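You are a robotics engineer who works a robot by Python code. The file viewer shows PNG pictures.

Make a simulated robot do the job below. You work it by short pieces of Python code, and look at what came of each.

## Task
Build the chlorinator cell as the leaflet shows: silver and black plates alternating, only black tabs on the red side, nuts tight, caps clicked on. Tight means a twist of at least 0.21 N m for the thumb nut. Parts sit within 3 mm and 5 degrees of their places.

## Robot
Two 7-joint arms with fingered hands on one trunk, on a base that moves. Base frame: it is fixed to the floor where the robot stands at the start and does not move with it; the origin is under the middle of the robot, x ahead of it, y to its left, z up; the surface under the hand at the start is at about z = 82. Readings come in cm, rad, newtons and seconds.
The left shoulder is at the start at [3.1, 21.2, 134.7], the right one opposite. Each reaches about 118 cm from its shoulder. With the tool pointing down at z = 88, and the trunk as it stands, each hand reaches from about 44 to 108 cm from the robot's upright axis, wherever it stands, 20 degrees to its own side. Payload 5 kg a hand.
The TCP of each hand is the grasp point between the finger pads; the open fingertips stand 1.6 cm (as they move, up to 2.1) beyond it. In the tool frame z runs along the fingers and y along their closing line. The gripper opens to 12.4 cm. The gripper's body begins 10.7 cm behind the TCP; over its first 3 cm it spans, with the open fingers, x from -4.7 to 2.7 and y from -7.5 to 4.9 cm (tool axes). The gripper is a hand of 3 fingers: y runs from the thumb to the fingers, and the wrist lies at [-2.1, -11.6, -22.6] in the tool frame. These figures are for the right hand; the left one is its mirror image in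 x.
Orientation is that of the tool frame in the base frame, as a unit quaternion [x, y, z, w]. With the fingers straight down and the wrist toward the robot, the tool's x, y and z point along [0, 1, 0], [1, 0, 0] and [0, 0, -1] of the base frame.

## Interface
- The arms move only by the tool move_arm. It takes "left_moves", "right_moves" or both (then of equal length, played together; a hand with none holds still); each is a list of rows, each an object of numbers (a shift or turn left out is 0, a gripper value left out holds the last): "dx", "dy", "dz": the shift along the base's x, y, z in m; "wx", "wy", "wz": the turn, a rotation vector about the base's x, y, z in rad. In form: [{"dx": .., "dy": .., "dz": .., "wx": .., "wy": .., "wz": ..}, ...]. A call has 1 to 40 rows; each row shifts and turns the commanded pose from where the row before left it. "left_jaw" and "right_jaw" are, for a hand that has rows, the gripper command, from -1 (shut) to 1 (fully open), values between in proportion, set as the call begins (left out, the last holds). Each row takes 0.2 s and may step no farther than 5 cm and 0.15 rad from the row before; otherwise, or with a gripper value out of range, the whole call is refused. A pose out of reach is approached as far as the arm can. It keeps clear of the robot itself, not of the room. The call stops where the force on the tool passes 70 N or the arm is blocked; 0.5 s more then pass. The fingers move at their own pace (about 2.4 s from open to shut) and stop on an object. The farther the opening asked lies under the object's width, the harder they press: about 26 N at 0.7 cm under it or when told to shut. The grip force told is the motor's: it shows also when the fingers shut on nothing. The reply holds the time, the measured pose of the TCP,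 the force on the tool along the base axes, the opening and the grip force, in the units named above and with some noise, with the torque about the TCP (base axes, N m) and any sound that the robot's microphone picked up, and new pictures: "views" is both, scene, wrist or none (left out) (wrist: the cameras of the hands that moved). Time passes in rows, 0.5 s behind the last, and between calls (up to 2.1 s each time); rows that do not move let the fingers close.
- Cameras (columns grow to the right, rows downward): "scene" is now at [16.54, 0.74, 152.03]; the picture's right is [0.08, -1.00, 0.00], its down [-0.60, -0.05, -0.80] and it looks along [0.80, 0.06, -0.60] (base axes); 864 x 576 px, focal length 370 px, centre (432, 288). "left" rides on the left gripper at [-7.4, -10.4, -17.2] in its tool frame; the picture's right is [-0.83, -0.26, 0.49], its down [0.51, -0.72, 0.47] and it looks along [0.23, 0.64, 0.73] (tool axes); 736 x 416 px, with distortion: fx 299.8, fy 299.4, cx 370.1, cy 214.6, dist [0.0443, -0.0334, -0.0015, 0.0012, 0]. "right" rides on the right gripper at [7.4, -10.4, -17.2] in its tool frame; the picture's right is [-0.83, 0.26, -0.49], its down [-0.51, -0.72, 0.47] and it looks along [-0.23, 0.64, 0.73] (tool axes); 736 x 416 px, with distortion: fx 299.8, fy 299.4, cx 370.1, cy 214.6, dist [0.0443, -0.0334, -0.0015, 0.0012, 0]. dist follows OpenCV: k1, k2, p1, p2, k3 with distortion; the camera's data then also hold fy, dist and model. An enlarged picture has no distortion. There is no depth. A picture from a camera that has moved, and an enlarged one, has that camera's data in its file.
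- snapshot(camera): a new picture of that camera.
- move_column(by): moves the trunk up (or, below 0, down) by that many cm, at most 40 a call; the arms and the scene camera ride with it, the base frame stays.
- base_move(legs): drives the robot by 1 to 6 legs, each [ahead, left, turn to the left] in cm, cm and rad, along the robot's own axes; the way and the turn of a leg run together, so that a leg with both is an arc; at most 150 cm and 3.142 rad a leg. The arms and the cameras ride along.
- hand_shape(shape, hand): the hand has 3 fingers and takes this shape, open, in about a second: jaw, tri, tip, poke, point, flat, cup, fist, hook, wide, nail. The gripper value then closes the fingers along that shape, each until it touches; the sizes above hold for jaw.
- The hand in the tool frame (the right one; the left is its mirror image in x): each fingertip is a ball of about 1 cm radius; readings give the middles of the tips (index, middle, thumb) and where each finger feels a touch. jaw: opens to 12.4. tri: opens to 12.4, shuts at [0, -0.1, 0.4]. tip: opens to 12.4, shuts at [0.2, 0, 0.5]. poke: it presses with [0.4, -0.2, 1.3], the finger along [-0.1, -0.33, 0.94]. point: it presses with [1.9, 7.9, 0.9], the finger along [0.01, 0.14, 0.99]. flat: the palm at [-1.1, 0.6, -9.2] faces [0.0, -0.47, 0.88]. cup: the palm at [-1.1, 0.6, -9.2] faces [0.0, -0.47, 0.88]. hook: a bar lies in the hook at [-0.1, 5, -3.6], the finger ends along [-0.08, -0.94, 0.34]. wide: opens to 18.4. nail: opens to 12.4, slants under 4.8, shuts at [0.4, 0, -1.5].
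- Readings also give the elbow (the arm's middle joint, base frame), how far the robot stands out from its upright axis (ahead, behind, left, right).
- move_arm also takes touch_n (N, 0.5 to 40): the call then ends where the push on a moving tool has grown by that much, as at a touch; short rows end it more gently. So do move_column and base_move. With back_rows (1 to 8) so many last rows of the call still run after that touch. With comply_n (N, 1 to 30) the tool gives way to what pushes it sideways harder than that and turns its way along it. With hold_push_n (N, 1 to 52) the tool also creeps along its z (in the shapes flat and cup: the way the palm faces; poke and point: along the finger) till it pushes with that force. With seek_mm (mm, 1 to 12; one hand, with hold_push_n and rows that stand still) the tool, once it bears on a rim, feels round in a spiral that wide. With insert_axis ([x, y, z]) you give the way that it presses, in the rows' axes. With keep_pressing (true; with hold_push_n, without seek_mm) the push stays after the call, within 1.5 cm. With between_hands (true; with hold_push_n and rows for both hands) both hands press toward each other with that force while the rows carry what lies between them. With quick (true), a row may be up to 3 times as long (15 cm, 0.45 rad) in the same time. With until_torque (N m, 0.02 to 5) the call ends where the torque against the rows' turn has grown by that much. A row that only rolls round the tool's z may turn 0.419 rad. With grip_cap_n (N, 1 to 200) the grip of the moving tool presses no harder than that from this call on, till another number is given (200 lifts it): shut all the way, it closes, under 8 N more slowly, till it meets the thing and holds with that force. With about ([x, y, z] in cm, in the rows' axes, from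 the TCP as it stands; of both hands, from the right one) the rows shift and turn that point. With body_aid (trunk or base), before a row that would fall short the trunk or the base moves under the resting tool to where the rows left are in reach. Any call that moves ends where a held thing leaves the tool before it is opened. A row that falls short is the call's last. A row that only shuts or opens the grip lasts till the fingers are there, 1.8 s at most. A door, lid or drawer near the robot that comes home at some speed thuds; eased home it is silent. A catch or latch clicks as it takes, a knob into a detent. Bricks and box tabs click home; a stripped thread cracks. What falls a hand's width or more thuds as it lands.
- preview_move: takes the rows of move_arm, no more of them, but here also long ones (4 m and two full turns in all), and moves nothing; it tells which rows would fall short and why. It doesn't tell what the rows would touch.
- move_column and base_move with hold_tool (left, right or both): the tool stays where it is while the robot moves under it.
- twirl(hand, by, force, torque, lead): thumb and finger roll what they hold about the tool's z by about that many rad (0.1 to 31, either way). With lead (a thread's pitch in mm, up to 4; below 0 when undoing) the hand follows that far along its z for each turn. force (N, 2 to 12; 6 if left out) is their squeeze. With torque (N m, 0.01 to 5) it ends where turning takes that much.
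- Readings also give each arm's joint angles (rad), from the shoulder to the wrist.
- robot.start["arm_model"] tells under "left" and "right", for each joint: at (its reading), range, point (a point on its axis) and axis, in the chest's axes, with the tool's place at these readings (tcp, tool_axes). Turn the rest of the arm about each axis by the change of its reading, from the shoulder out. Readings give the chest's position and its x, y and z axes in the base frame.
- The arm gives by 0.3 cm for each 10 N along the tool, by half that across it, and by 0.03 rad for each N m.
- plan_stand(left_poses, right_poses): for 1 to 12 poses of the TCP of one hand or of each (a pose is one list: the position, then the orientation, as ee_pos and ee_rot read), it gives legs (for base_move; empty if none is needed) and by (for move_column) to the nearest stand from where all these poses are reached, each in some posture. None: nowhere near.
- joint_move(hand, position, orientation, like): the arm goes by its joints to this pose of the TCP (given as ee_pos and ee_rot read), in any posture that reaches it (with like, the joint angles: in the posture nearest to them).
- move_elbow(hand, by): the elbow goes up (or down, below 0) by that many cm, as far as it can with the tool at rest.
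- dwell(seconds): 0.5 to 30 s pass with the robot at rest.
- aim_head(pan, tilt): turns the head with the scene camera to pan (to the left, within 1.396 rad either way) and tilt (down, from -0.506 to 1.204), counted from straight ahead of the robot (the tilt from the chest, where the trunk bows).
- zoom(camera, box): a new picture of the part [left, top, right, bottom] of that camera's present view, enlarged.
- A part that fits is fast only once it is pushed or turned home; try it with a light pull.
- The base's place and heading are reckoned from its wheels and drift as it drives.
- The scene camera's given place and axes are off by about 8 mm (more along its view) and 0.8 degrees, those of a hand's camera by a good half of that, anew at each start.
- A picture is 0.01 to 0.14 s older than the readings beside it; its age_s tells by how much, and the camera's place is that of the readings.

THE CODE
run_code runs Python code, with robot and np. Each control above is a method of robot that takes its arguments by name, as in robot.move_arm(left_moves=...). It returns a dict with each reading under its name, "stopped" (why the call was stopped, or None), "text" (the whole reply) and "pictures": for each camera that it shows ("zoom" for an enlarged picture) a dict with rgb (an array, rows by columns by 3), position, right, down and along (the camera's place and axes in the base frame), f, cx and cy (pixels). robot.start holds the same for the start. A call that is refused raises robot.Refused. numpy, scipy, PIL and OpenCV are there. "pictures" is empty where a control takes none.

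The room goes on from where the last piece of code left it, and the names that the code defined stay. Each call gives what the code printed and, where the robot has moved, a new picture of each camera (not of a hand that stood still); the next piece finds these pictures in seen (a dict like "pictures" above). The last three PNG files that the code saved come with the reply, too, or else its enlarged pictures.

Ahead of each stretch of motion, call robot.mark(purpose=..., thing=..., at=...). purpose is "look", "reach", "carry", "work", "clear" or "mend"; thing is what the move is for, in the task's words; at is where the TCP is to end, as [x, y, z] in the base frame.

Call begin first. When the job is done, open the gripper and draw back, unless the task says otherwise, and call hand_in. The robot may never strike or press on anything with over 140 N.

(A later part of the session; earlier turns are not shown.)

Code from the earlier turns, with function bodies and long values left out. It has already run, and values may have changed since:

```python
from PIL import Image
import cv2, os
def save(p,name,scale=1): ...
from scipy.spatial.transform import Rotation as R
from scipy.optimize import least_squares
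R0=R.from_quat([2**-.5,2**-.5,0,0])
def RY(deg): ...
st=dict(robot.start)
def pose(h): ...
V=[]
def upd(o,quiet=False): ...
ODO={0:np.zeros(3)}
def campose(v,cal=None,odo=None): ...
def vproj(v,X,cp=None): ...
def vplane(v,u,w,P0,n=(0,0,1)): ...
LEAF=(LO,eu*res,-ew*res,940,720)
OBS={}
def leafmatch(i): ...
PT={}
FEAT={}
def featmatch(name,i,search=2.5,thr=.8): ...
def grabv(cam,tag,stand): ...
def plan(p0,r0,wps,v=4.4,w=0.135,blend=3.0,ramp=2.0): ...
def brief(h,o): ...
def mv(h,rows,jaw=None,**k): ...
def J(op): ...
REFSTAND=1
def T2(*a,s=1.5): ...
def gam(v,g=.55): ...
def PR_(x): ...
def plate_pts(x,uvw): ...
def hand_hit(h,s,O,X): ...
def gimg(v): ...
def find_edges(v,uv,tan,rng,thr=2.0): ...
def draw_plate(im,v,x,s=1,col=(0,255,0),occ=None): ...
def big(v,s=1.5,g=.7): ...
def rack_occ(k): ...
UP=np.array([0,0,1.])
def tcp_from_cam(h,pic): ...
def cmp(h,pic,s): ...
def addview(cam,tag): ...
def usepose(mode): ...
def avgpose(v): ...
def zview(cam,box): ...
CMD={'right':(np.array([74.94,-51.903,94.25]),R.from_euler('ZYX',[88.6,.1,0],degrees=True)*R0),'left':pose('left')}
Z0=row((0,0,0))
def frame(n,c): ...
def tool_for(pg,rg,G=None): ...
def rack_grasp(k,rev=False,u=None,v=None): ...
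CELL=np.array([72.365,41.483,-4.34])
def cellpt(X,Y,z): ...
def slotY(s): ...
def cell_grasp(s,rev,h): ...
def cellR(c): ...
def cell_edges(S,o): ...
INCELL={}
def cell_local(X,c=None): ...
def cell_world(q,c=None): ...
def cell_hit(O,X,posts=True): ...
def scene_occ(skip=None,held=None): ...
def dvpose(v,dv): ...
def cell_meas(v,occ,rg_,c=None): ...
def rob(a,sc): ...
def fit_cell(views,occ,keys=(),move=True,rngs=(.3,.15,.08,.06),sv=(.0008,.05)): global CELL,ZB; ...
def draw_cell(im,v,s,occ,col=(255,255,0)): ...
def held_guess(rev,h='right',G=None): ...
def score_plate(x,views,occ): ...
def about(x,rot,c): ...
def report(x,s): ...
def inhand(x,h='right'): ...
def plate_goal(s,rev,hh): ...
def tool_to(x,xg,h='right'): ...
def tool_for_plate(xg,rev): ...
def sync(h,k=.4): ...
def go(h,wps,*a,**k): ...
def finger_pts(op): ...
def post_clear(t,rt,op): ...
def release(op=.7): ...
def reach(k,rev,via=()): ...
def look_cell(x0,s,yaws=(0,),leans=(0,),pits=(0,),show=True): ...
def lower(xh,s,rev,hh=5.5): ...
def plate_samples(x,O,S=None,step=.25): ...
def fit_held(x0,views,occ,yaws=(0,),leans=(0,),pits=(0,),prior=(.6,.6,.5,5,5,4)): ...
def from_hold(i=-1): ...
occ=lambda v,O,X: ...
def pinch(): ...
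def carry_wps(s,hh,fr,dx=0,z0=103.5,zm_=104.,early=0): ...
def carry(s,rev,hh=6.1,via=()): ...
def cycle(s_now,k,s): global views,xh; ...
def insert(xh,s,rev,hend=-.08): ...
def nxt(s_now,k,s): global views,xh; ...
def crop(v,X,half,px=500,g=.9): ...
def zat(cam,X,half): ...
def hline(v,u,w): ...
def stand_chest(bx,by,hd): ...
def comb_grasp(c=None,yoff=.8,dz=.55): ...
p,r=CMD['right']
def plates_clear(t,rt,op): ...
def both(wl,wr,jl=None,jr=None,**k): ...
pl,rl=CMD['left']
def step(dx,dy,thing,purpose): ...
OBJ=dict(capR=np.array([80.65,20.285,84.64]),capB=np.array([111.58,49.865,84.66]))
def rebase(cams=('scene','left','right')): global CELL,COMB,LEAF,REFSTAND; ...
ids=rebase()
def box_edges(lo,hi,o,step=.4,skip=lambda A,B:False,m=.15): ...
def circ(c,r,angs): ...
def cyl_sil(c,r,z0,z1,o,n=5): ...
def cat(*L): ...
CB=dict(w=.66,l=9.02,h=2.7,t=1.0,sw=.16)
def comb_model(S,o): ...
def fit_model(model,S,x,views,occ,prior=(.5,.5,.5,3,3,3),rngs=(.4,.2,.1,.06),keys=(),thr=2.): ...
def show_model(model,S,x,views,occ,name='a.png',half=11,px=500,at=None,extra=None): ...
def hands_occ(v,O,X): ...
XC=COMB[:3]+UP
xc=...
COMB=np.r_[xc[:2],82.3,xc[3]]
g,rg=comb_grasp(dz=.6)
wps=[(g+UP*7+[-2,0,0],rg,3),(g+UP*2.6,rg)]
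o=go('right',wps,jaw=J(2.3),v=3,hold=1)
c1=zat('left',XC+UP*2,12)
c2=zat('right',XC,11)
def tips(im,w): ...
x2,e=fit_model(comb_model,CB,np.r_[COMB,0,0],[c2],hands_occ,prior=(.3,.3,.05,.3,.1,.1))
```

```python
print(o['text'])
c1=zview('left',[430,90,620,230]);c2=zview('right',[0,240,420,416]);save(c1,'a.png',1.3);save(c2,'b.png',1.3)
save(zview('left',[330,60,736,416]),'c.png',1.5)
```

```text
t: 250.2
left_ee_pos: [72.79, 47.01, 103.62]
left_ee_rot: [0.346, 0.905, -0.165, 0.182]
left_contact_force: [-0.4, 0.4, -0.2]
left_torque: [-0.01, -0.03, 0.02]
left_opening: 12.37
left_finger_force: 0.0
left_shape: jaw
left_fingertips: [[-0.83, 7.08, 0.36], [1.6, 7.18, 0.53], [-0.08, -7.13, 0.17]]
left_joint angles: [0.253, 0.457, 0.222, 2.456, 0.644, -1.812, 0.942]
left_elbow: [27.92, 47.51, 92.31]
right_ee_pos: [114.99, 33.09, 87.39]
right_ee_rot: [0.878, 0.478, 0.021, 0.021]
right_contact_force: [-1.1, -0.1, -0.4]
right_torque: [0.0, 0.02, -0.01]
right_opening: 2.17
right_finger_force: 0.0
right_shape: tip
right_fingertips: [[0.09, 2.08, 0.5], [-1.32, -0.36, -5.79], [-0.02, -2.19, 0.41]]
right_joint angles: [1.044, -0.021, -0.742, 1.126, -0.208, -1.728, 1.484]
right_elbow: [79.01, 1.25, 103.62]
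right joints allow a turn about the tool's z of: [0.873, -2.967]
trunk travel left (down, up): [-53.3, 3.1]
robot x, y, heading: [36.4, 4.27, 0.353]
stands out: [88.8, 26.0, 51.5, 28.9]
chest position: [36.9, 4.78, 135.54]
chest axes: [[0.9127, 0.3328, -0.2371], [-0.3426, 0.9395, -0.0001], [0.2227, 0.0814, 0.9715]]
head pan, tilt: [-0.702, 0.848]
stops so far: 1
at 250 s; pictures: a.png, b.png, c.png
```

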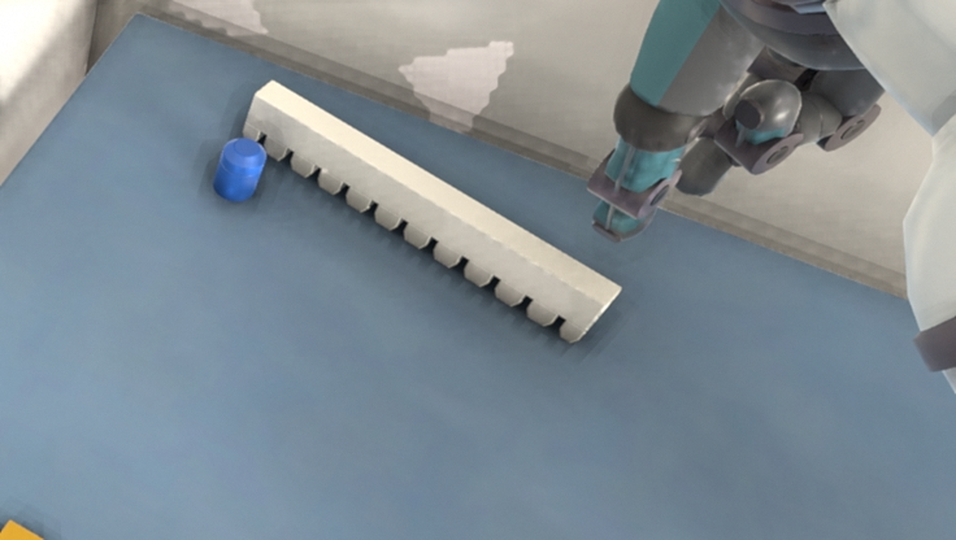

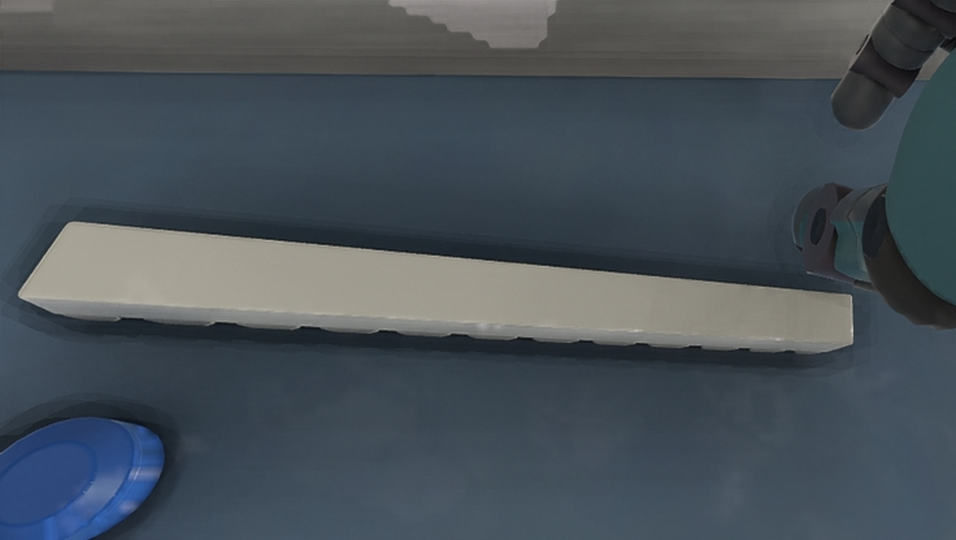

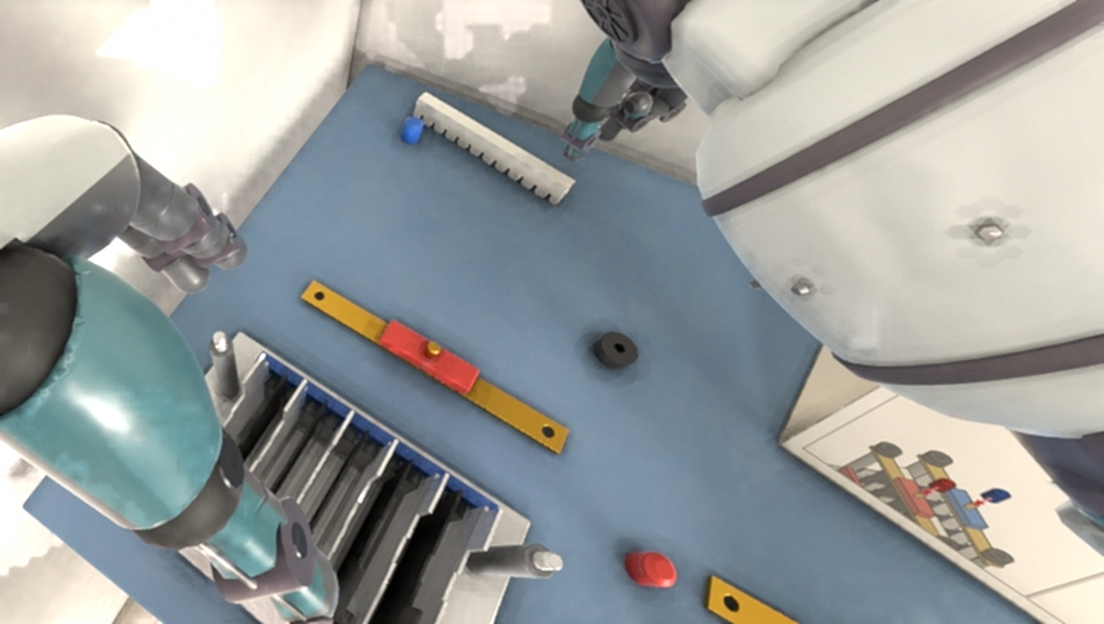

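```python
cb=[T2((c1,255,95),(c2,19,295),s=1.3),T2((c1,274,80),(c2,69,222),s=1.3),T2((c1,607,305),(c2,853,342),s=1.3),T2((c1,622,289),(c2,852,295),s=1.3)];print(cb)
T4=np.array([a[0] for a in cb]);d=T4[0]+T4[1]-T4[2]-T4[3];x0=np.r_[T4.mean(0)[:2],82.3,np.degrees(np.arctan2(-d[0],d[1])),0,0];print(x0)
xc,e=fit_model(comb_model,CB,x0,[c1,c2],hands_occ,prior=(.5,.5,.15,2,.1,.1));print(xc,e);COMB=np.r_[xc[:2],82.3,xc[3]]
print('cap',T2((c1,243,147),(c2,42,480),s=1.3),OBJ['capB'])
show_model(comb_model,CB,xc,[c1,c2],hands_occ,px=600)
i=grabv('scene','chk',REFSTAND)
for k in FEAT:
    if featmatch(k,i,search=1.5,thr=.85): print(k,(vplane(V[i],*OBS[k][i],PT[k][2])-PT[k]).round(2))
g,rg=comb_grasp(dz=.6);print(g,(rg*R0.inv()).as_euler('ZYX',degrees=True));p,r=CMD['right']
go('right',[(p+UP*1.5,r,1),(g+UP*4,rg,1),(g,rg)],dry=True)
```

```text
[(array([114.673,  50.711,  85.126]), [0.01, 0.01]), (array([115.934,  50.296,  85.275]), [0.01, 0.01]), (array([109.858,  33.324,  85.205]), [0.0, 0.0]), (array([111.146,  32.943,  85.137]), [0.02, 0.02])]
[112.903  41.819  82.3   -15.451   0.      0.   ]
[112.902  41.854  82.565 -15.515   0.052  -0.097] [(166, 140), (144, 127)]
cap (array([111.492,  49.912,  84.774]), [0.08, 0.08]) [111.559  49.785  84.66 ]
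bB1 [0.01 0.03 0.  ]
bR1 [0.01 0.03 0.  ]
bR2 [0.01 0.02 0.  ]
n2 [0.02 0.02 0.  ]
n3 [-0.01  0.04  0.  ]
n1 [0.01 0.01 0.  ]
[113.004  42.485  84.747] [-30.62   -3.317   0.895]
6 every row is in reach
right fingertips at the last pose, as now bent (base frame): [[114.9, 41.6, 84.3], [111.6, 41.7, 90.3], [111.1, 43.6, 84.2]]
at 250 s; pictures: scene, a.png
```

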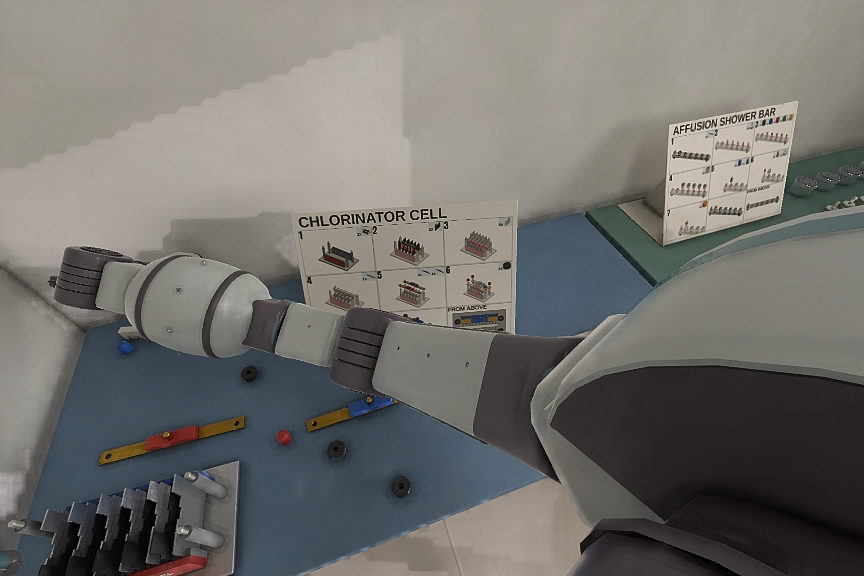

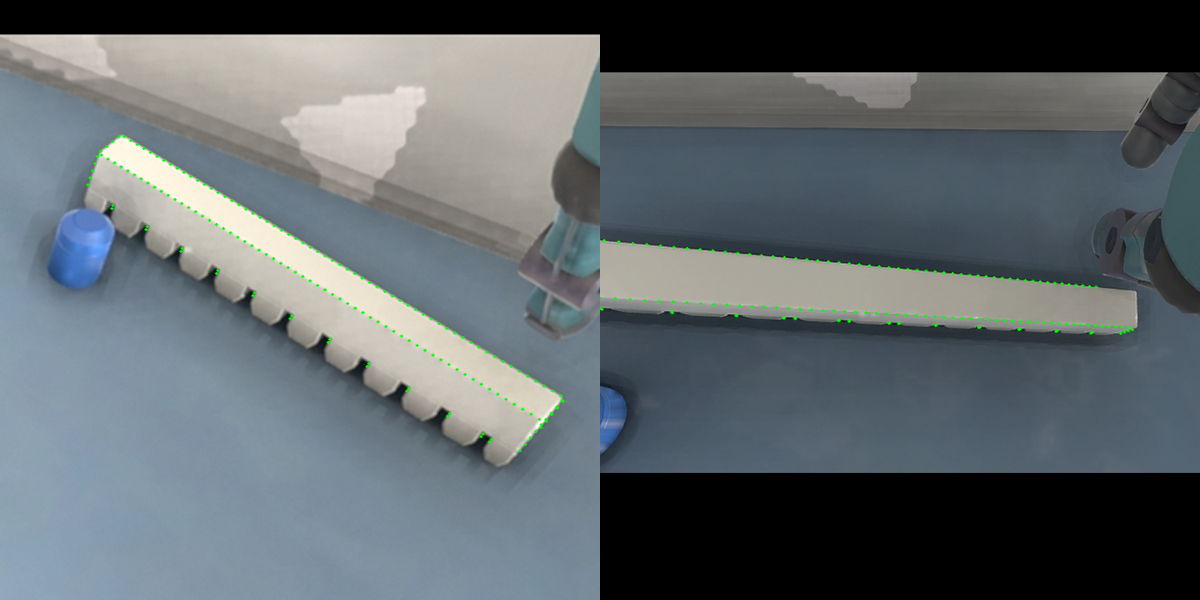

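```python
COMB[2]=82.42;g,rg=comb_grasp(dz=.6)
robot.mark(purpose='mend',thing='comb',at=(g+UP*2.6).tolist())
o=go('right',[(p+UP*1.2,r,1),(g+UP*3.8,rg,1),(g+UP*2.6,rg)],v=3,hold=1)
c1=zview('left',[430,90,620,230]);c2=zat('right',COMB[:3]+UP*2,12)
xc2,e=fit_model(comb_model,CB,xc,[c1,c2],hands_occ,prior=(.5,.5,.3,2,.1,.1));print(xc2,e)
show_model(comb_model,CB,xc2,[c1,c2],hands_occ,px=600,extra=tips)
```

```text
t 252.3 right [112.9   42.58  87.42] ypr [-30.63  -3.53   0.63] F [0.7, 0.1, -0.9] T [0.0, 0.02, 0.01] open 2.17 grip 0.1 q [1.26, -0.094, -1.11, 0.89, 0.133, -1.667, 1.703] elbow [82.27, 6.75, 111.19] right joints allow a turn about the tool's z of: [0.524, -2.618]
   err [-0.104  0.095 -0.047] [-0.334 -0.045 -0.025]
[112.774  41.864  82.659 -15.492   0.017  -0.097] [(136, 106), (70, 65)]
at 252 s; pictures: scene, right, a.png
```

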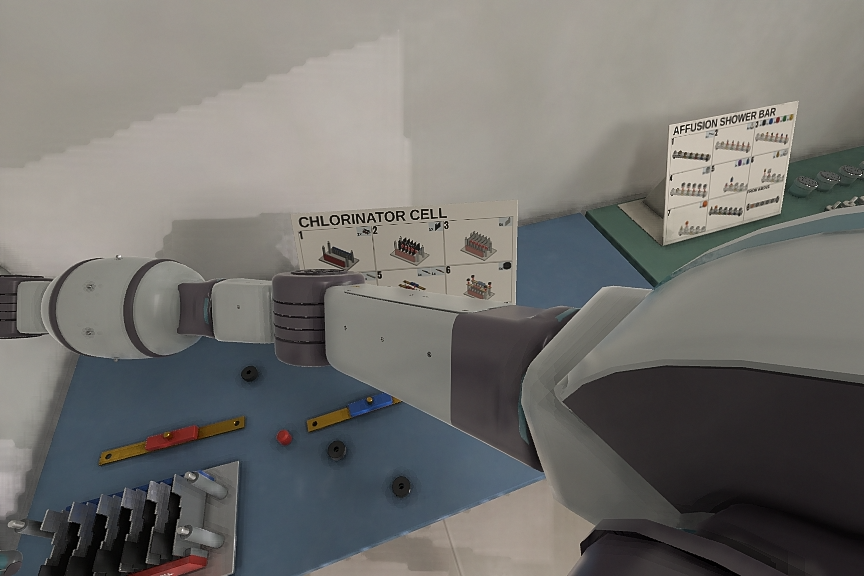

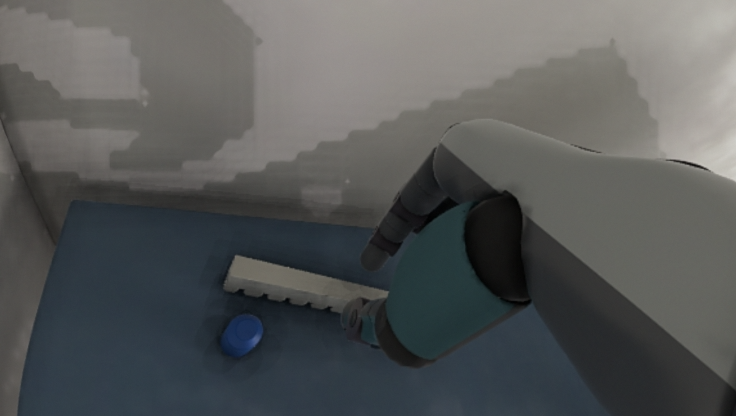

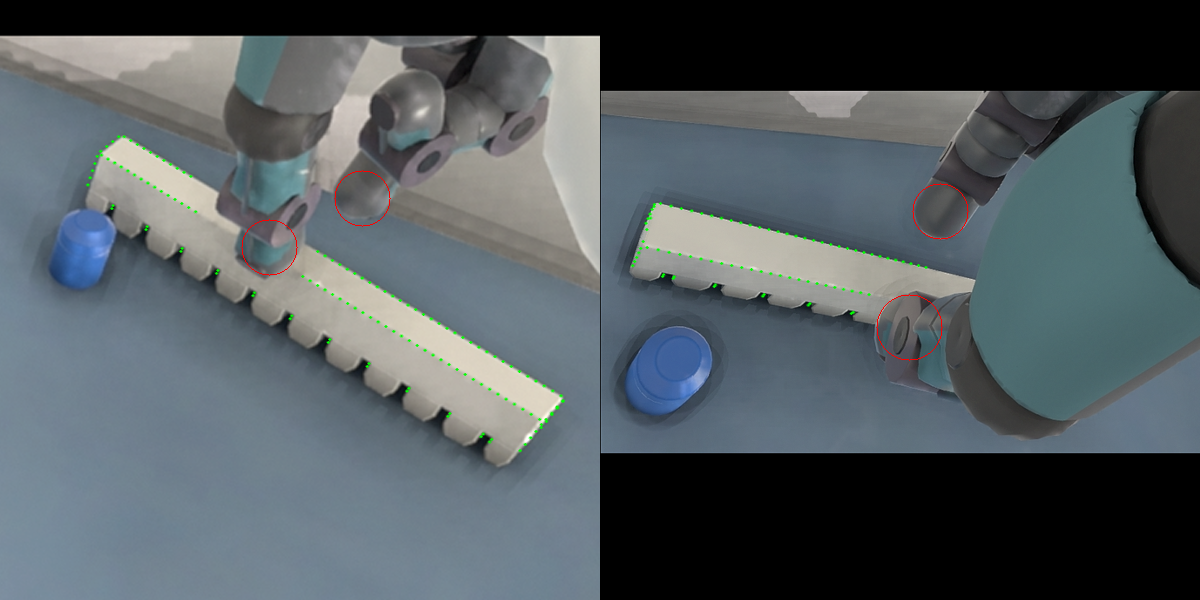

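```python
COMB=np.array([112.93,41.86,82.47,-15.5]);g,rg=comb_grasp(dz=.6)
robot.mark(purpose='reach',thing='comb',at=g.tolist())
o=go('right',[(g,rg)],v=.5,ramp=0,touch_n=4);print(o.get('right_touch'))
assert not o['stopped']
o=mv('right',[Z0],jaw=-1);print(st['right_fingertips'],o.get('right_touch'))
c1=zview('left',[430,90,620,230]);c2=zat('right',COMB[:3]+UP*2,12)
xc2,e=fit_model(comb_model,CB,xc2,[c1,c2],hands_occ,prior=(.5,.5,.3,3,1,4));print(xc2,e)
show_model(comb_model,CB,xc2,[c1,c2],hands_occ,px=600,extra=tips)
p,r=pose('right');print([PR_(xc2).inv().apply(p+r.apply(t)-xc2[:3]) for t in st['right_fingertips']])
```

```text
t 253.9 right [113.02  42.61  84.96] ypr [-30.63  -3.53   0.63] F [-0.4, 0.3, 0.5] T [-0.01, 0.01, 0.0] open 2.17 grip 0.0 q [1.319, -0.079, -1.299, 0.841, 0.311, -1.602, 1.799] elbow [83.35, 6.63, 113.36] right joints allow a turn about the tool's z of: [0.349, -2.618]
   err [-0.013  0.119  0.043] [-0.334 -0.045 -0.04 ]
None
t 255.2 right [113.03  42.6   84.97] ypr [-30.63  -3.53   0.63] F [-0.1, -0.2, 0.2] T [0.03, 0.01, -0.01] open 1.07 grip 25.9 q [1.319, -0.079, -1.297, 0.843, 0.311, -1.602, 1.798] elbow [83.25, 6.7, 113.27] right joints allow a turn about the tool's z of: [0.349, -2.618]
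[[0.52, 1.27, 0.5], [-1.32, -0.48, -6.39], [0.02, -1.49, 0.24]] [[0.27, 0.68, 0.53], None, [0.19, -0.82, 0.33]]
[112.767  42.02   82.64  -13.608   0.218   0.274] [(130, 106), (56, 53)]
[array([1.505, 0.755, 1.919]), array([-1.162, -0.416,  8.66 ]), array([-1.292,  1.085,  1.989])]
at 255 s; pictures: scene, right, a.png
```

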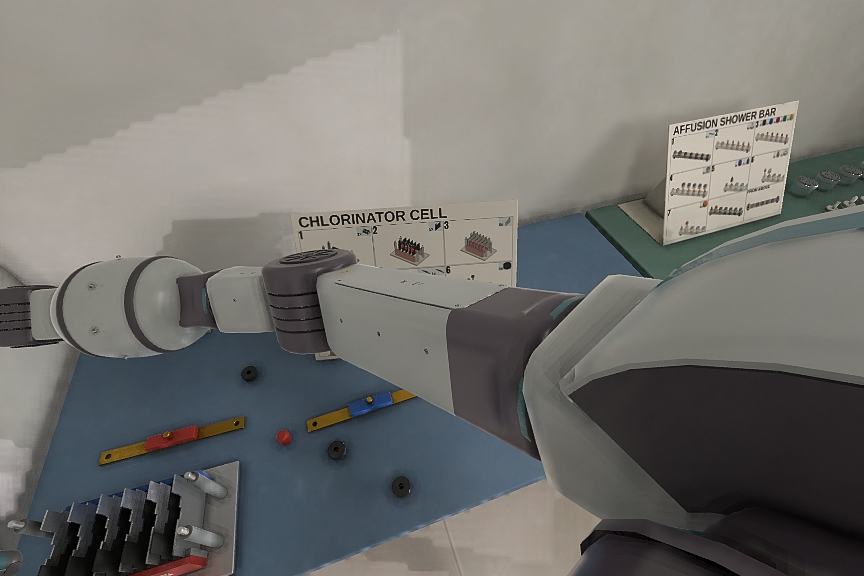

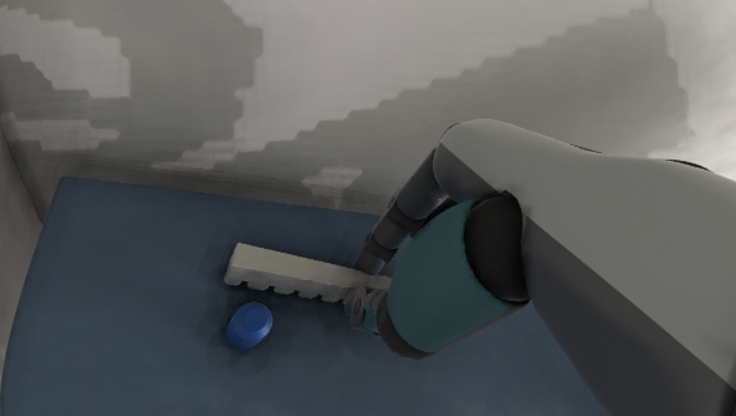

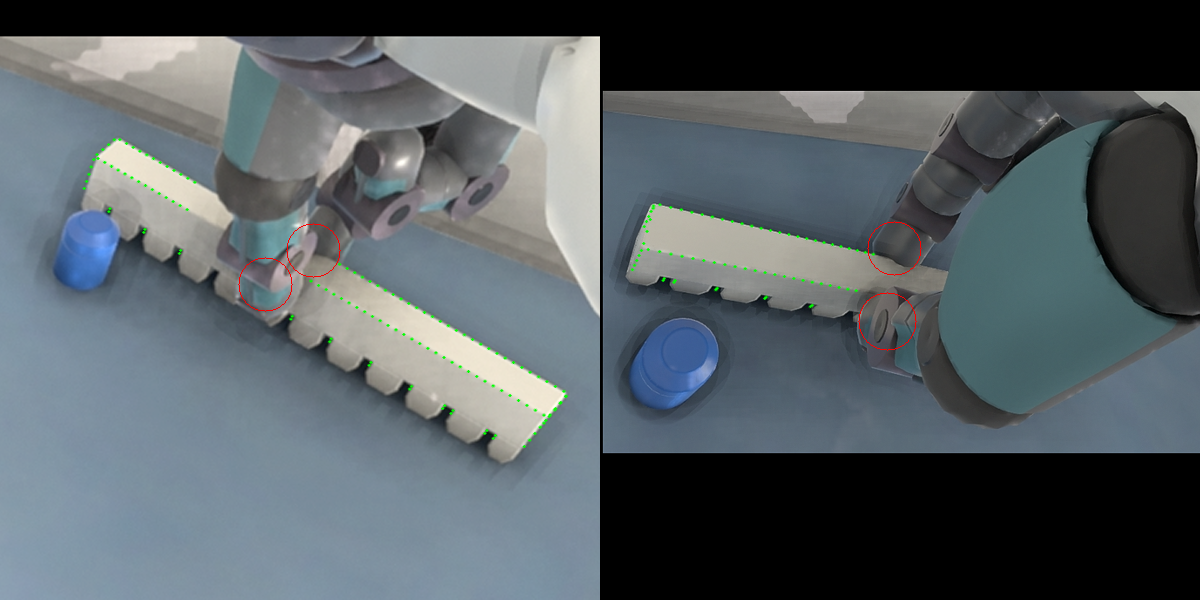

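```python
import inspect
print(pose('right'),CMD['right'])
print(PT,OBJ,CELL)
print(list(st.keys()))
```

```text
(array([113.03,  42.6 ,  84.97]), Rotation.from_matrix(array([[ 0.509,  0.859,  0.059],
                            [ 0.861, -0.509, -0.022],
                            [ 0.011,  0.061, -0.998]]))) (array([113.028,  42.533,  84.932]), Rotation.from_matrix(array([[ 0.508,  0.859,  0.058],
                            [ 0.861, -0.508, -0.018],
                            [ 0.014,  0.059, -0.998]])))
{'bB1': array([81.418, 14.785, 82.713]), 'bB2': array([81.064, -6.305, 82.709]), 'bR1': array([88.253, 49.366, 82.708]), 'bR2': array([86.59 , 28.278, 82.713]), 'n2': array([75.114, 11.767, 83.952]), 'n3': array([65.738,  2.989, 83.942]), 'n1': array([95.79 , 25.269, 83.954]), 'n4': array([ 65.702, -27.853,  83.941]), 'bolt': array([ 76.148, -21.231,  82.661]), 'L0': array([104.712,  -4.96 , 107.269]), 'L1': array([105.795,  -0.861, 107.294]), 'L2': array([103.485, -10.714, 107.731]), 'L3': array([102.649, -14.349, 107.922]), 'L4': array([107.29 ,   4.529, 107.442]), 'L5': array([99.052, -4.004, 97.362]), 'L6': array([ 99.93 , -18.124, 105.015]), 'L7': array([101.203, -17.47 , 106.863]), 'L8': array([98.705,  9.95 , 90.67 ]), 'L9': array([103.31 ,  -5.121, 104.99 ]), 'L10': array([ 95.662, -16.97 ,  97.361]), 'L11': array([102.462,   8.949,  97.408]), 'L12': array([104.528,  -7.07 , 107.887]), 'L13': array([106.453,   2.575, 106.891]), 'L14': array([100.422, -11.743, 103.052]), 'L16': array([ 91.306, -17.576,  90.304]), 'L17': array([95.214,  3.605, 87.596]), 'L18': array([102.929,   0.069, 102.078]), 'L19': array([92.835, -9.391, 89.304]), 'L20': array([104.38 ,   3.099, 103.184]), 'L21': array([93.839, -7.279, 90.059]), 'L22': array([107.708,   6.954, 107.085]), 'L23':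 array([ 96.036, -10.033,  94.945]), 'L24': array([ 91.405, -11.653,  87.892]), 'L25': array([104.89 ,  -2.489, 106.488]), 'L26': array([92.985, -6.193, 88.148]), 'L27': array([97.223, -8.327, 96.183]), 'L28': array([95.918,  1.618, 89.648]), 'L29': array([95.231, -1.044, 89.664]), 'L30': array([106.782,   8.084, 104.885]), 'L31': array([99.761, -1.149, 97.302]), 'L32': array([ 97.054, -11.467,  97.274]), 'L33': array([103.984,   5.976, 101.27 ]), 'L34': array([101.275,  -9.34 , 103.427]), 'L35': array([ 96.373, -14.122,  97.295]), 'L36': array([94.858,  8.136, 85.013]), 'L37': array([ 99.929,  -9.982, 101.451]), 'L38': array([100.651, -15.132, 104.912]), 'L39': array([92.572, -4.182, 86.583]), 'L40': array([95.036,  5.606, 86.42 ]), 'L41': array([101.836,  -0.795, 100.618]), 'L42': array([93.507,  4.082, 84.529]), 'L43': array([100.182,   4.875,  95.366]), 'L44': array([102.021,   1.839,  99.786]), 'L45': array([92.716,  0.676, 84.694]), 'L46': array([96.133,  7.085, 87.615]), 'L47': array([ 89.967, -12.375,  85.781]), 'L49': array([98.713,  1.382, 94.435]), 'L50': array([ 87.958, -15.779,  83.915]), 'L51': array([93.599,  6.531, 83.605]), 'L52': array([99.754,  7.053, 93.709]), 'L53': array([91.311, -9.217, 86.661]), 'L54': array([100.601,  -7.061, 101.302]), 'L56': array([96.095, -6.297, 93.412]), 'L57': array([ 89.818, -17.36 ,  87.713]), 'L58': array([90.26 , -9.005, 84.812]), 'L59': array([ 88.782, -16.492,  85.606]), 'L15': array([ 90.314, -21.43 ,  90.33 ])} {'capR': array([80.637, 20.197, 84.64 ]), 'capB': array([111.559,  49.785,  84.66 ])} [72.455 41.432 -4.489]
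['stopped', 'text', 't', 'left_ee_pos', 'left_ee_rot', 'left_contact_force', 'left_torque', 'left_opening', 'left_finger_force', 'left_shape', 'left_fingertips', 'left_joint angles', 'left_elbow', 'right_ee_pos', 'right_ee_rot', 'right_contact_force', 'right_torque', 'right_opening', 'right_finger_force', 'right_shape', 'right_fingertips', 'right_joint angles', 'right_elbow', 'trunk travel left (down, up)', 'robot x, y, heading', 'stands out', 'chest position', 'chest axes', 'head pan, tilt', 'pictures', 'arm_model', 'the left forearm leant on something, up to 30 N', 'stops so far', 'stopped (left hand)', "left joints allow a turn about the tool's z of", "right joints allow a turn about the tool's z of", 'right_touch', 'stopped in row 5 (right hand)', 'left_mean force', 'right_mean force', 'stopped in row 13 (right hand)']
at 255 s; pictures: none, as the robot has not moved
```

```python
p,r=CMD['right']
rt=R.from_euler('z',9.1,degrees=True)*r
wps=[(p+[0,0,5],r,2),(np.array([108,42.4,101.5]),rt)]
robot.mark(purpose='carry',thing='comb',at=wps[-1][0].tolist())
o=go('right',wps,v=3.5)
print(st['right_fingertips'])
```

```text
t 257.4 right [108.19  42.29 101.45] ypr [-21.63  -3.12   0.93] F [0.4, 0.3, -0.1] T [0.01, -0.01, -0.03] open 1.02 grip 25.9 q [1.506, 0.08, -1.368, 1.288, 0.538, -1.822, 1.777] elbow [89.38, 0.8, 121.18] right joints allow a turn about the tool's z of: [1.222, -3.142]
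   err [ 0.19 -0.11 -0.05] [ 0.214  0.203 -0.107]
[[0.52, 1.27, 0.5], [-1.27, -0.33, -7.1], [0.16, -1.52, 0.27]]
at 257 s; pictures: scene, right
```

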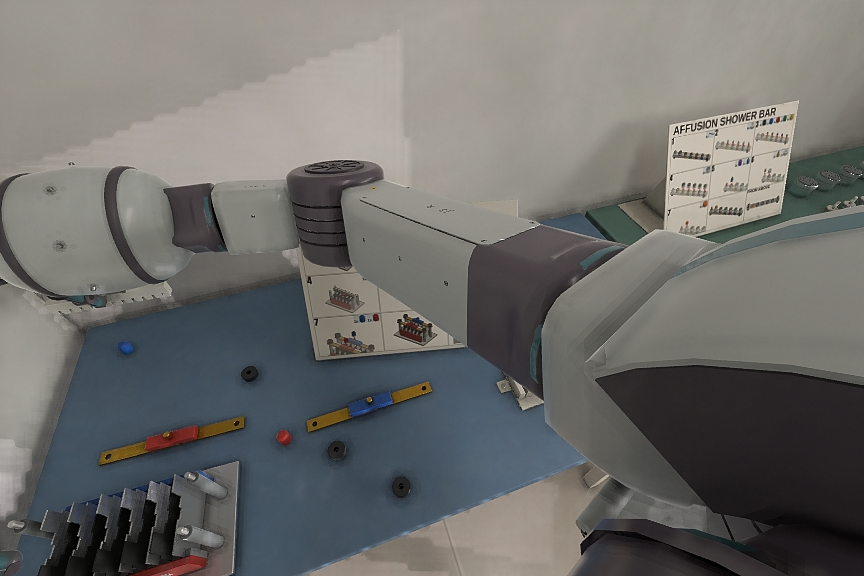

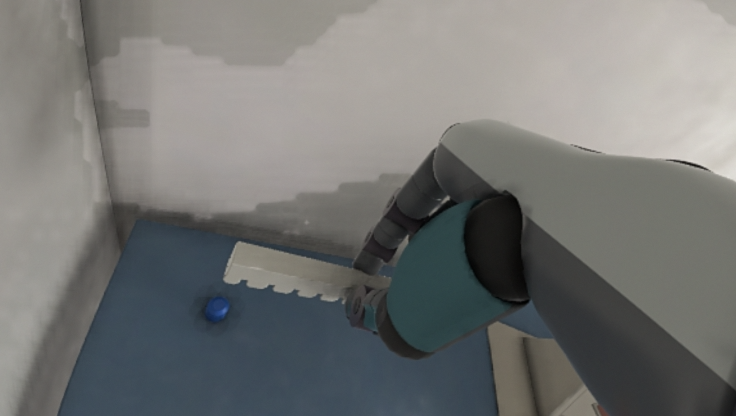

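```python
o=step(-23.5,-1,'comb','carry')
```

```text
t 259.8 left [ 49.16  45.95 103.62] ypr [ 45.85  10.08 -26.84] F [-0.5, 0.2, 0.1] T [0.0, 0.04, 0.03] open 12.37 grip 0.0 q [0.255, 0.457, 0.222, 2.457, 0.644, -1.812, 0.942] elbow [4.0, 45.83, 92.4]
t 259.8 right [ 84.57  41.24 101.58] ypr [-21.47  -3.12   0.92] F [-0.1, 0.9, -0.9] T [0.01, 0.01, 0.04] open 1.03 grip 26.4 q [1.506, 0.08, -1.368, 1.288, 0.538, -1.822, 1.777] elbow [65.77, -0.11, 121.35]
[12.61, 3.12, 0.352]
at 260 s; pictures: scene, right, left
```

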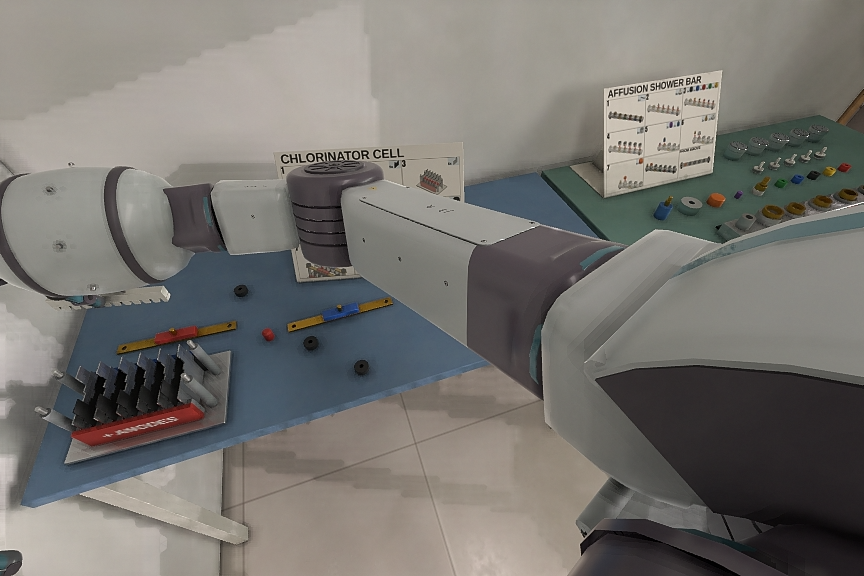

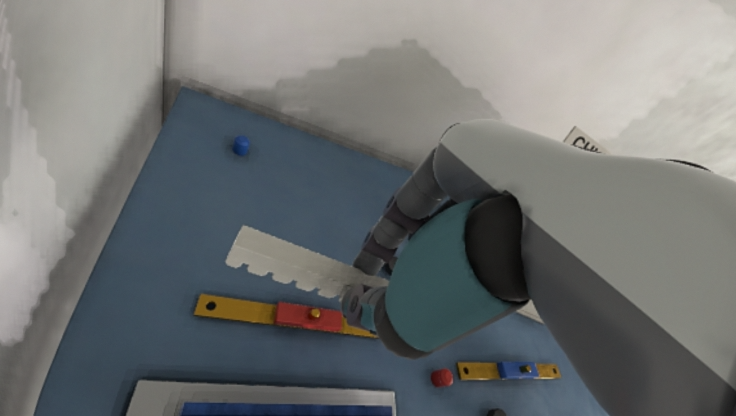

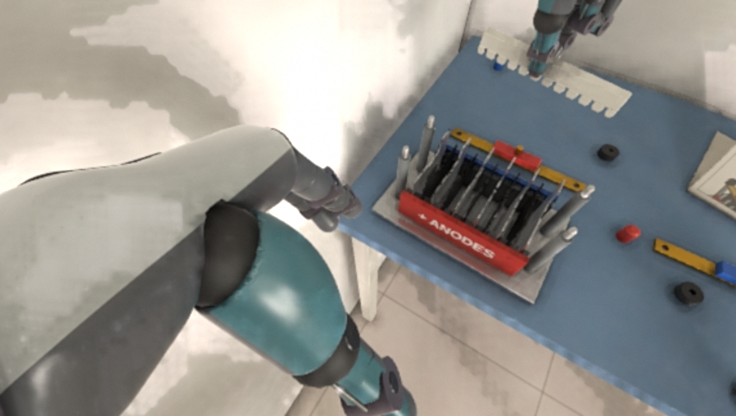

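```python
ids=rebase()
p,r=pose('right')
# in-hand estimate from the pose at the pinch
p0=np.array([113.03,42.6,84.97]);r0=R.from_euler('ZYX',[-30.6,-3.5,.6],degrees=True)*R0
def rel(x,p,r): return r.inv().apply(np.array(x[:3])-p), r.inv()*PR_(x)
def absx(g,p,r): return np.r_[p+r.apply(g[0]),(r*g[1]).as_euler('ZXY',degrees=True)]
gcomb=rel(np.r_[xc2[:2],82.5,xc2[3:]],p0,r0);xh=absx(gcomb,p,r);print(xh)
vl=zview('left',[400,0,680,160]);vr=zview('right',[190,190,450,340]);vs=zat('scene',xh[:3],14)
def occ_h(v,O,X): return hand_hit('right',v['st'],O,X)|hand_hit('left',v['st'],O,X)
x1,q=fit_model(comb_model,dict(CB),xh,[vl,vr,vs],occ_h,prior=(.5,.5,.5,5,5,5),rngs=(.5,.3,.15,.08,.06));print(x1,q)
show_model(comb_model,CB,x1,[vl,vr,vs],occ_h,'a.png',half=11,px=600);
```

```text
scene 15 ['bB1', 'bB2', 'bR1', 'bR2', 'n2', 'n3', 'n1']
left 0 ['bB1', 'bR1', 'bR2', 'n2', 'n1']
right 0 ['bB1', 'bB2', 'bR1']
odo [-0.126  0.084] -0.0031380856444180277 [0.07, 0.07, 0.09] [[ 0.008 -0.01   0.003 -0.002  0.004  0.006]
 [-0.036  0.008  0.029 -0.037 -0.02  -0.013]
 [ 0.031 -0.032  0.01   0.039  0.016 -0.016]]
cell [72.579 41.352 -4.486] comb [113.054  41.783  82.47  -15.497]
[84.393 40.645 99.106 -4.46   0.636  0.539]
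[84.365 40.933 98.988 -4.135 -0.899  3.143] [(51, 28), (14, 9), (22, 13)]
at 260 s; pictures: a.png
```

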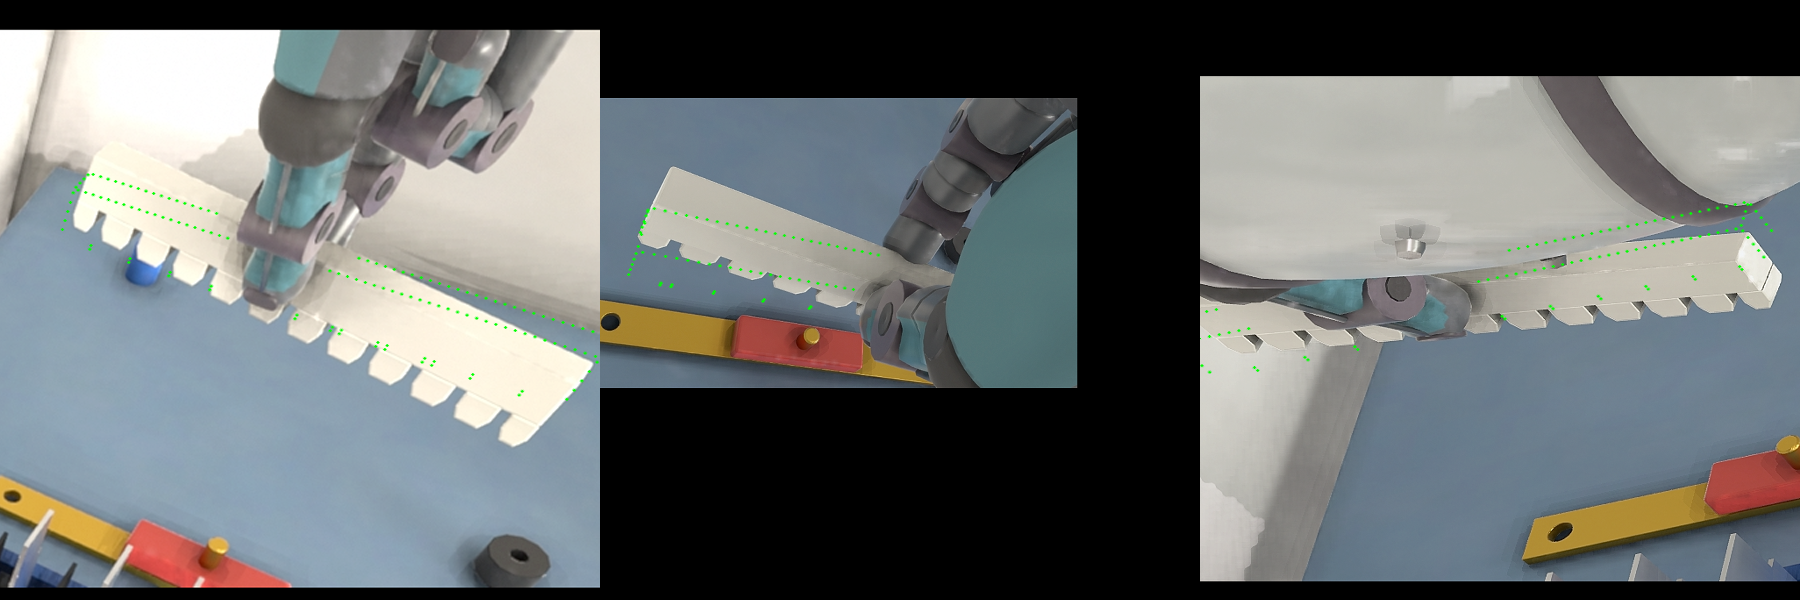

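```python
res=[]
for rx in (6,9,12,15):
    x0=xh.copy();piv=plate_pts(xh,[0,.9,2.0]);x0[4]=rx;x0[:3]=piv-PR_(x0).apply([0,.9,2.0])
    x1,q=fit_model(comb_model,dict(CB),x0,[vl,vr,vs],occ_h,prior=(.5,.5,.5,5,5,5),rngs=(.5,.3,.15,.08,.06));print(x1,q);res.append((sum(b for a,b in q),x1))
x1=max(res,key=lambda a:a[0])[1]
show_model(comb_model,CB,x1,[vl,vr,vs],occ_h,'a.png',half=11,px=600);
```

```text
[ 84.57   41.018  99.21  -11.63    2.376  -2.875] [(94, 75), (64, 56), (65, 45)]
[ 84.569  41.018  99.211 -11.629   2.381  -2.875] [(93, 74), (64, 56), (66, 45)]
[84.38  41.176 99.348 -7.208  8.708  1.425] [(36, 21), (44, 34), (42, 31)]
[84.293 41.32  99.139 -3.897 14.163  6.966] [(27, 10), (44, 40), (24, 16)]
at 260 s; pictures: a.png
```

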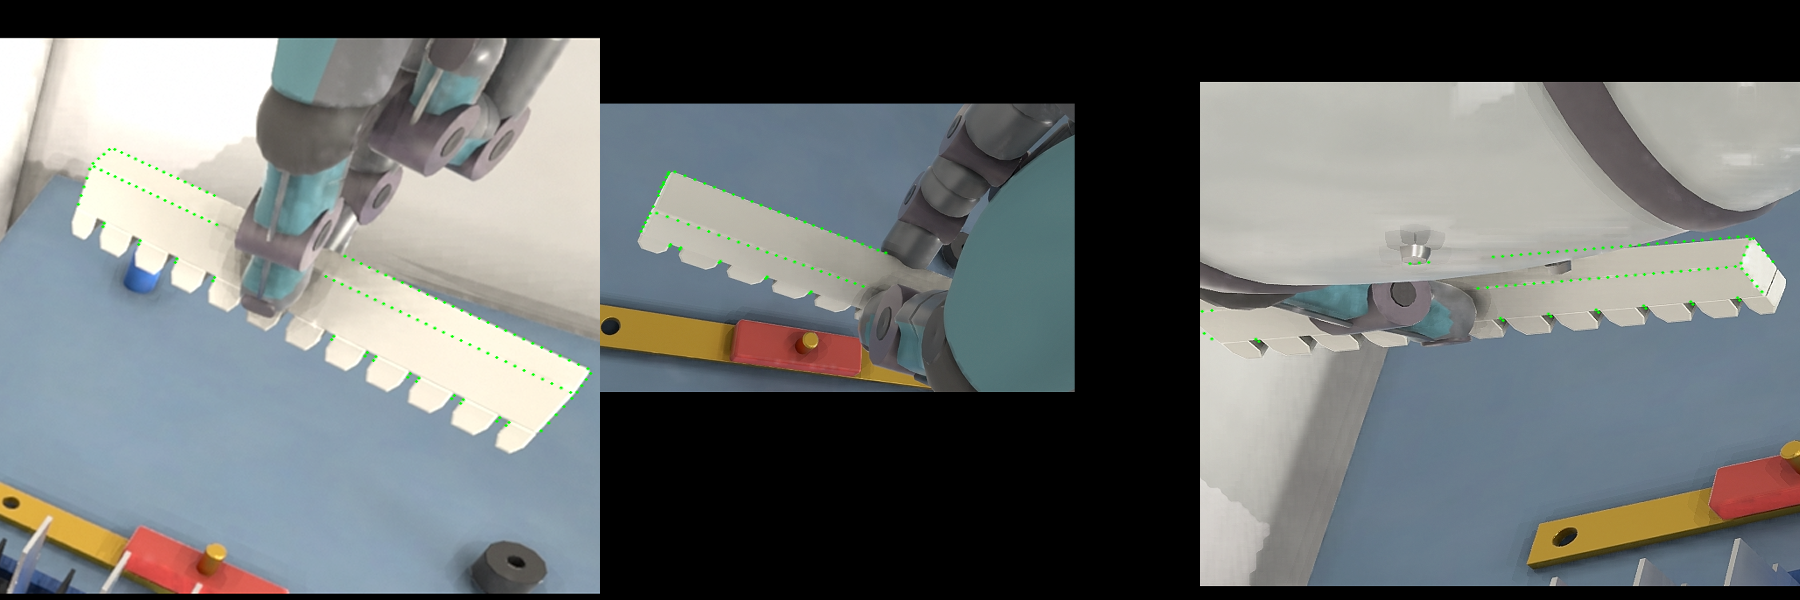

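```python
gcomb=rel(x1,p,r);print(gcomb[0],gcomb[1].as_euler('ZXY',degrees=True))
def tool_at(x,g):
    r=PR_(x)*g[1].inv();return np.array(x[:3])-r.apply(g[0]),r
def comb_goal(dz,dx=0,dy=0): return np.r_[cell_world([dx,dy,5.65+dz]),CELL[2],0,0]
def ypr(r): return (r*R0.inv()).as_euler('ZYX',degrees=True).round(2)
for dz in(0,.3,.6,1,1.5):
    t,rt=tool_at(comb_goal(dz),gcomb);print(dz,t,cell_local(t),ypr(rt),[plates_clear(t,rt,op) for op in(1.03,1.4,1.7,2)],cell_local(t+rt.apply(np.array(st['right_fingertips'])[[0,2]])))
th,rh=tool_at(comb_goal(4.6),gcomb)
wps=[(np.r_[th[:2]+[1.5,0],100.5],rh,3),(th,rh)]
print(go('right',wps+[tool_at(comb_goal(0),gcomb)],dry=True))
```

```text
[-0.245 -0.048  2.367] [ -99.69    -1.997 -179.637]
0 [72.678 41.661 91.39 ] [0.074 0.316 8.008] [-14.17  -0.69  -1.91] [-0.45, -0.45, -0.44, -0.44] [[ 1.417  0.597  7.507]
 [-1.337  0.881  7.67 ]]
0.3 [72.678 41.661 91.69 ] [0.074 0.316 8.308] [-14.17  -0.69  -1.91] [-0.45, -0.45, -0.44, -0.43] [[ 1.417  0.597  7.807]
 [-1.337  0.881  7.97 ]]
0.6 [72.678 41.661 91.99 ] [0.074 0.316 8.608] [-14.17  -0.69  -1.91] [-0.42, -0.45, -0.44, -0.43] [[ 1.417  0.597  8.107]
 [-1.337  0.881  8.27 ]]
1 [72.678 41.661 92.39 ] [0.074 0.316 9.008] [-14.17  -0.69  -1.91] [-0.37, -0.41, -0.44, -0.43] [[ 1.417  0.597  8.507]
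 [-1.337  0.881  8.67 ]]
1.5 [72.678 41.661 92.89 ] [0.074 0.316 9.508] [-14.17  -0.69  -1.91] [-0.23, -0.33, -0.39, -0.43] [[ 1.417  0.597  9.007]
 [-1.337  0.881  9.17 ]]
7 every row is in reach
right fingertips at the last pose, as now bent (base frame): [[74.0, 41.8, 90.9], [72.0, 40.8, 98.5], [71.2, 42.3, 91.0]]
[{'dx': -0.012729845434183887, 'dy': 0.0005162029386148959, 'dz': -0.0013229281968547468, 'wx': -0.00416945895461746, 'wy': 0.00680154380522838, 'wz': 0.015394374713696451}, {'dx': -0.025459690868367916, 'dy': 0.0010324058772297918, 'dz': -0.0026458563937092096, 'wx': -0.008338917909234862, 'wy': 0.013603087610456699, 'wz': 0.03078874942739297}, {'dx': -0.038185916419419354, 'dy': 0.0015480080623724746, 'dz': -0.004000907213390974, 'wx': -0.012518101068488281, 'wy': 0.02042049429010653, 'wz': 0.046219027612400036}, {'dx': -0.03201193654624234, 'dy': 0.0010854307828765287, 'dz': -0.018551766635912514, 'wx': -0.00901176905410157, 'wy': 0.014700694418922996, 'wz': 0.03327303402243519}, {'dx': -0.00968970621444882, 'dy': 3.208259200363273e-05, 'dz': -0.036986472639096914, 'wx': 0.0, 'wy': 0.0, 'wz': 0.0}, {'dx': -0.0008456502990485149, 'dy': 0.0, 'dz': -0.025586652908045265, 'wx': 0.0, 'wy': 0.0, 'wz': 0.0}, {'dx': 0.0, 'dy': 0.0, 'dz': -0.012808806896330224, 'wx': 0.0, 'wy': 0.0, 'wz': 0.0}]
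at 260 s; pictures: scene
```

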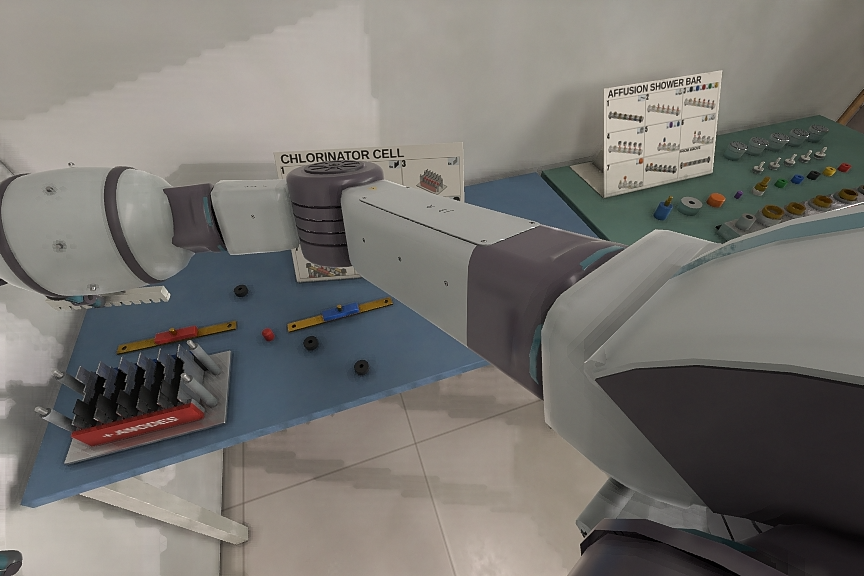

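```python
def fing_clear(t,rt,op):
    F=finger_pts(op);q=cell_local(t+rt.apply(F[:,:3]));out=[]
    for sl_ in(slice(0,16),slice(16,32)):
        m=9
        for s in range(1,12):
            sg=1 if s%2 else -1
            for lo,hi in(((-4.97,0),(4.97,6.97)),((min(sg*2.22,sg*4.58),0),(max(sg*2.22,sg*4.58),9.47))):
                d=np.maximum(np.maximum(np.array([lo[0],slotY(s)-.1,lo[1]])-q[sl_],q[sl_]-np.array([hi[0],slotY(s)+.1,hi[1]])),0);m=min(m,(np.linalg.norm(d,axis=1)-F[sl_,3]).min())
        out.append(round(float(m),2))
    return out
for ry in(0,4,8):
  for dz in(1,1.4,1.8,2.2,2.6,3.2):
    x=comb_goal(dz,0,.05);x[5]=ry;x[:3]-=PR_(x).apply([0,0,.92])-[0,0,.92];t,rt=tool_at(x,gcomb);print(ry,dz,[fing_clear(t,rt,op) for op in(1.03,1.7)])
def tips(im,w,h='right'):
    s=w['st'];p=np.array(s[h+'_ee_pos']);r=R.from_quat(s[h+'_ee_rot']);F=finger_pts(s[h+'_opening']);cp_=campose(w)
    for f in F[[0,4,7,15,16,20,23,31]]:
        X=p+r.apply(f[:3]);u=vproj(w,X,cp_);d=(X-cp_[0])@cp_[1][:,2];cv2.circle(im,tuple(np.round(u).astype(int)),int(f[3]/d*w['f']),(255,0,0),1,cv2.LINE_AA)
show_model(comb_model,CB,x1,[vl,vr,vs],occ_h,'a.png',half=4.5,px=600,at=p+[0,0,1],extra=tips);
```

```text
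0 1 [[0.01, -0.33], [0.06, -0.39]]
0 1.4 [[0.05, -0.24], [0.09, -0.35]]
0 1.8 [[0.13, -0.13], [0.11, -0.28]]
0 2.2 [[0.24, 0.01], [0.17, -0.18]]
0 2.6 [[0.37, 0.22], [0.31, 0.06]]
0 3.2 [[0.73, 0.66], [0.68, 0.55]]
4 1 [[0.0, -0.21], [0.05, -0.35]]
4 1.4 [[0.02, -0.12], [0.07, -0.29]]
4 1.8 [[0.08, -0.01], [0.1, -0.22]]
4 2.2 [[0.17, 0.11], [0.14, -0.08]]
4 2.6 [[0.3, 0.33], [0.24, 0.18]]
4 3.2 [[0.63, 0.78], [0.57, 0.68]]
8 1 [[-0.01, -0.1], [0.04, -0.26]]
8 1.4 [[0.01, -0.01], [0.06, -0.21]]
8 1.8 [[0.04, 0.09], [0.09, -0.13]]
8 2.2 [[0.12, 0.22], [0.11, 0.04]]
8 2.6 [[0.24, 0.45], [0.18, 0.31]]
8 3.2 [[0.53, 0.9], [0.47, 0.81]]
at 260 s; pictures: a.png
```

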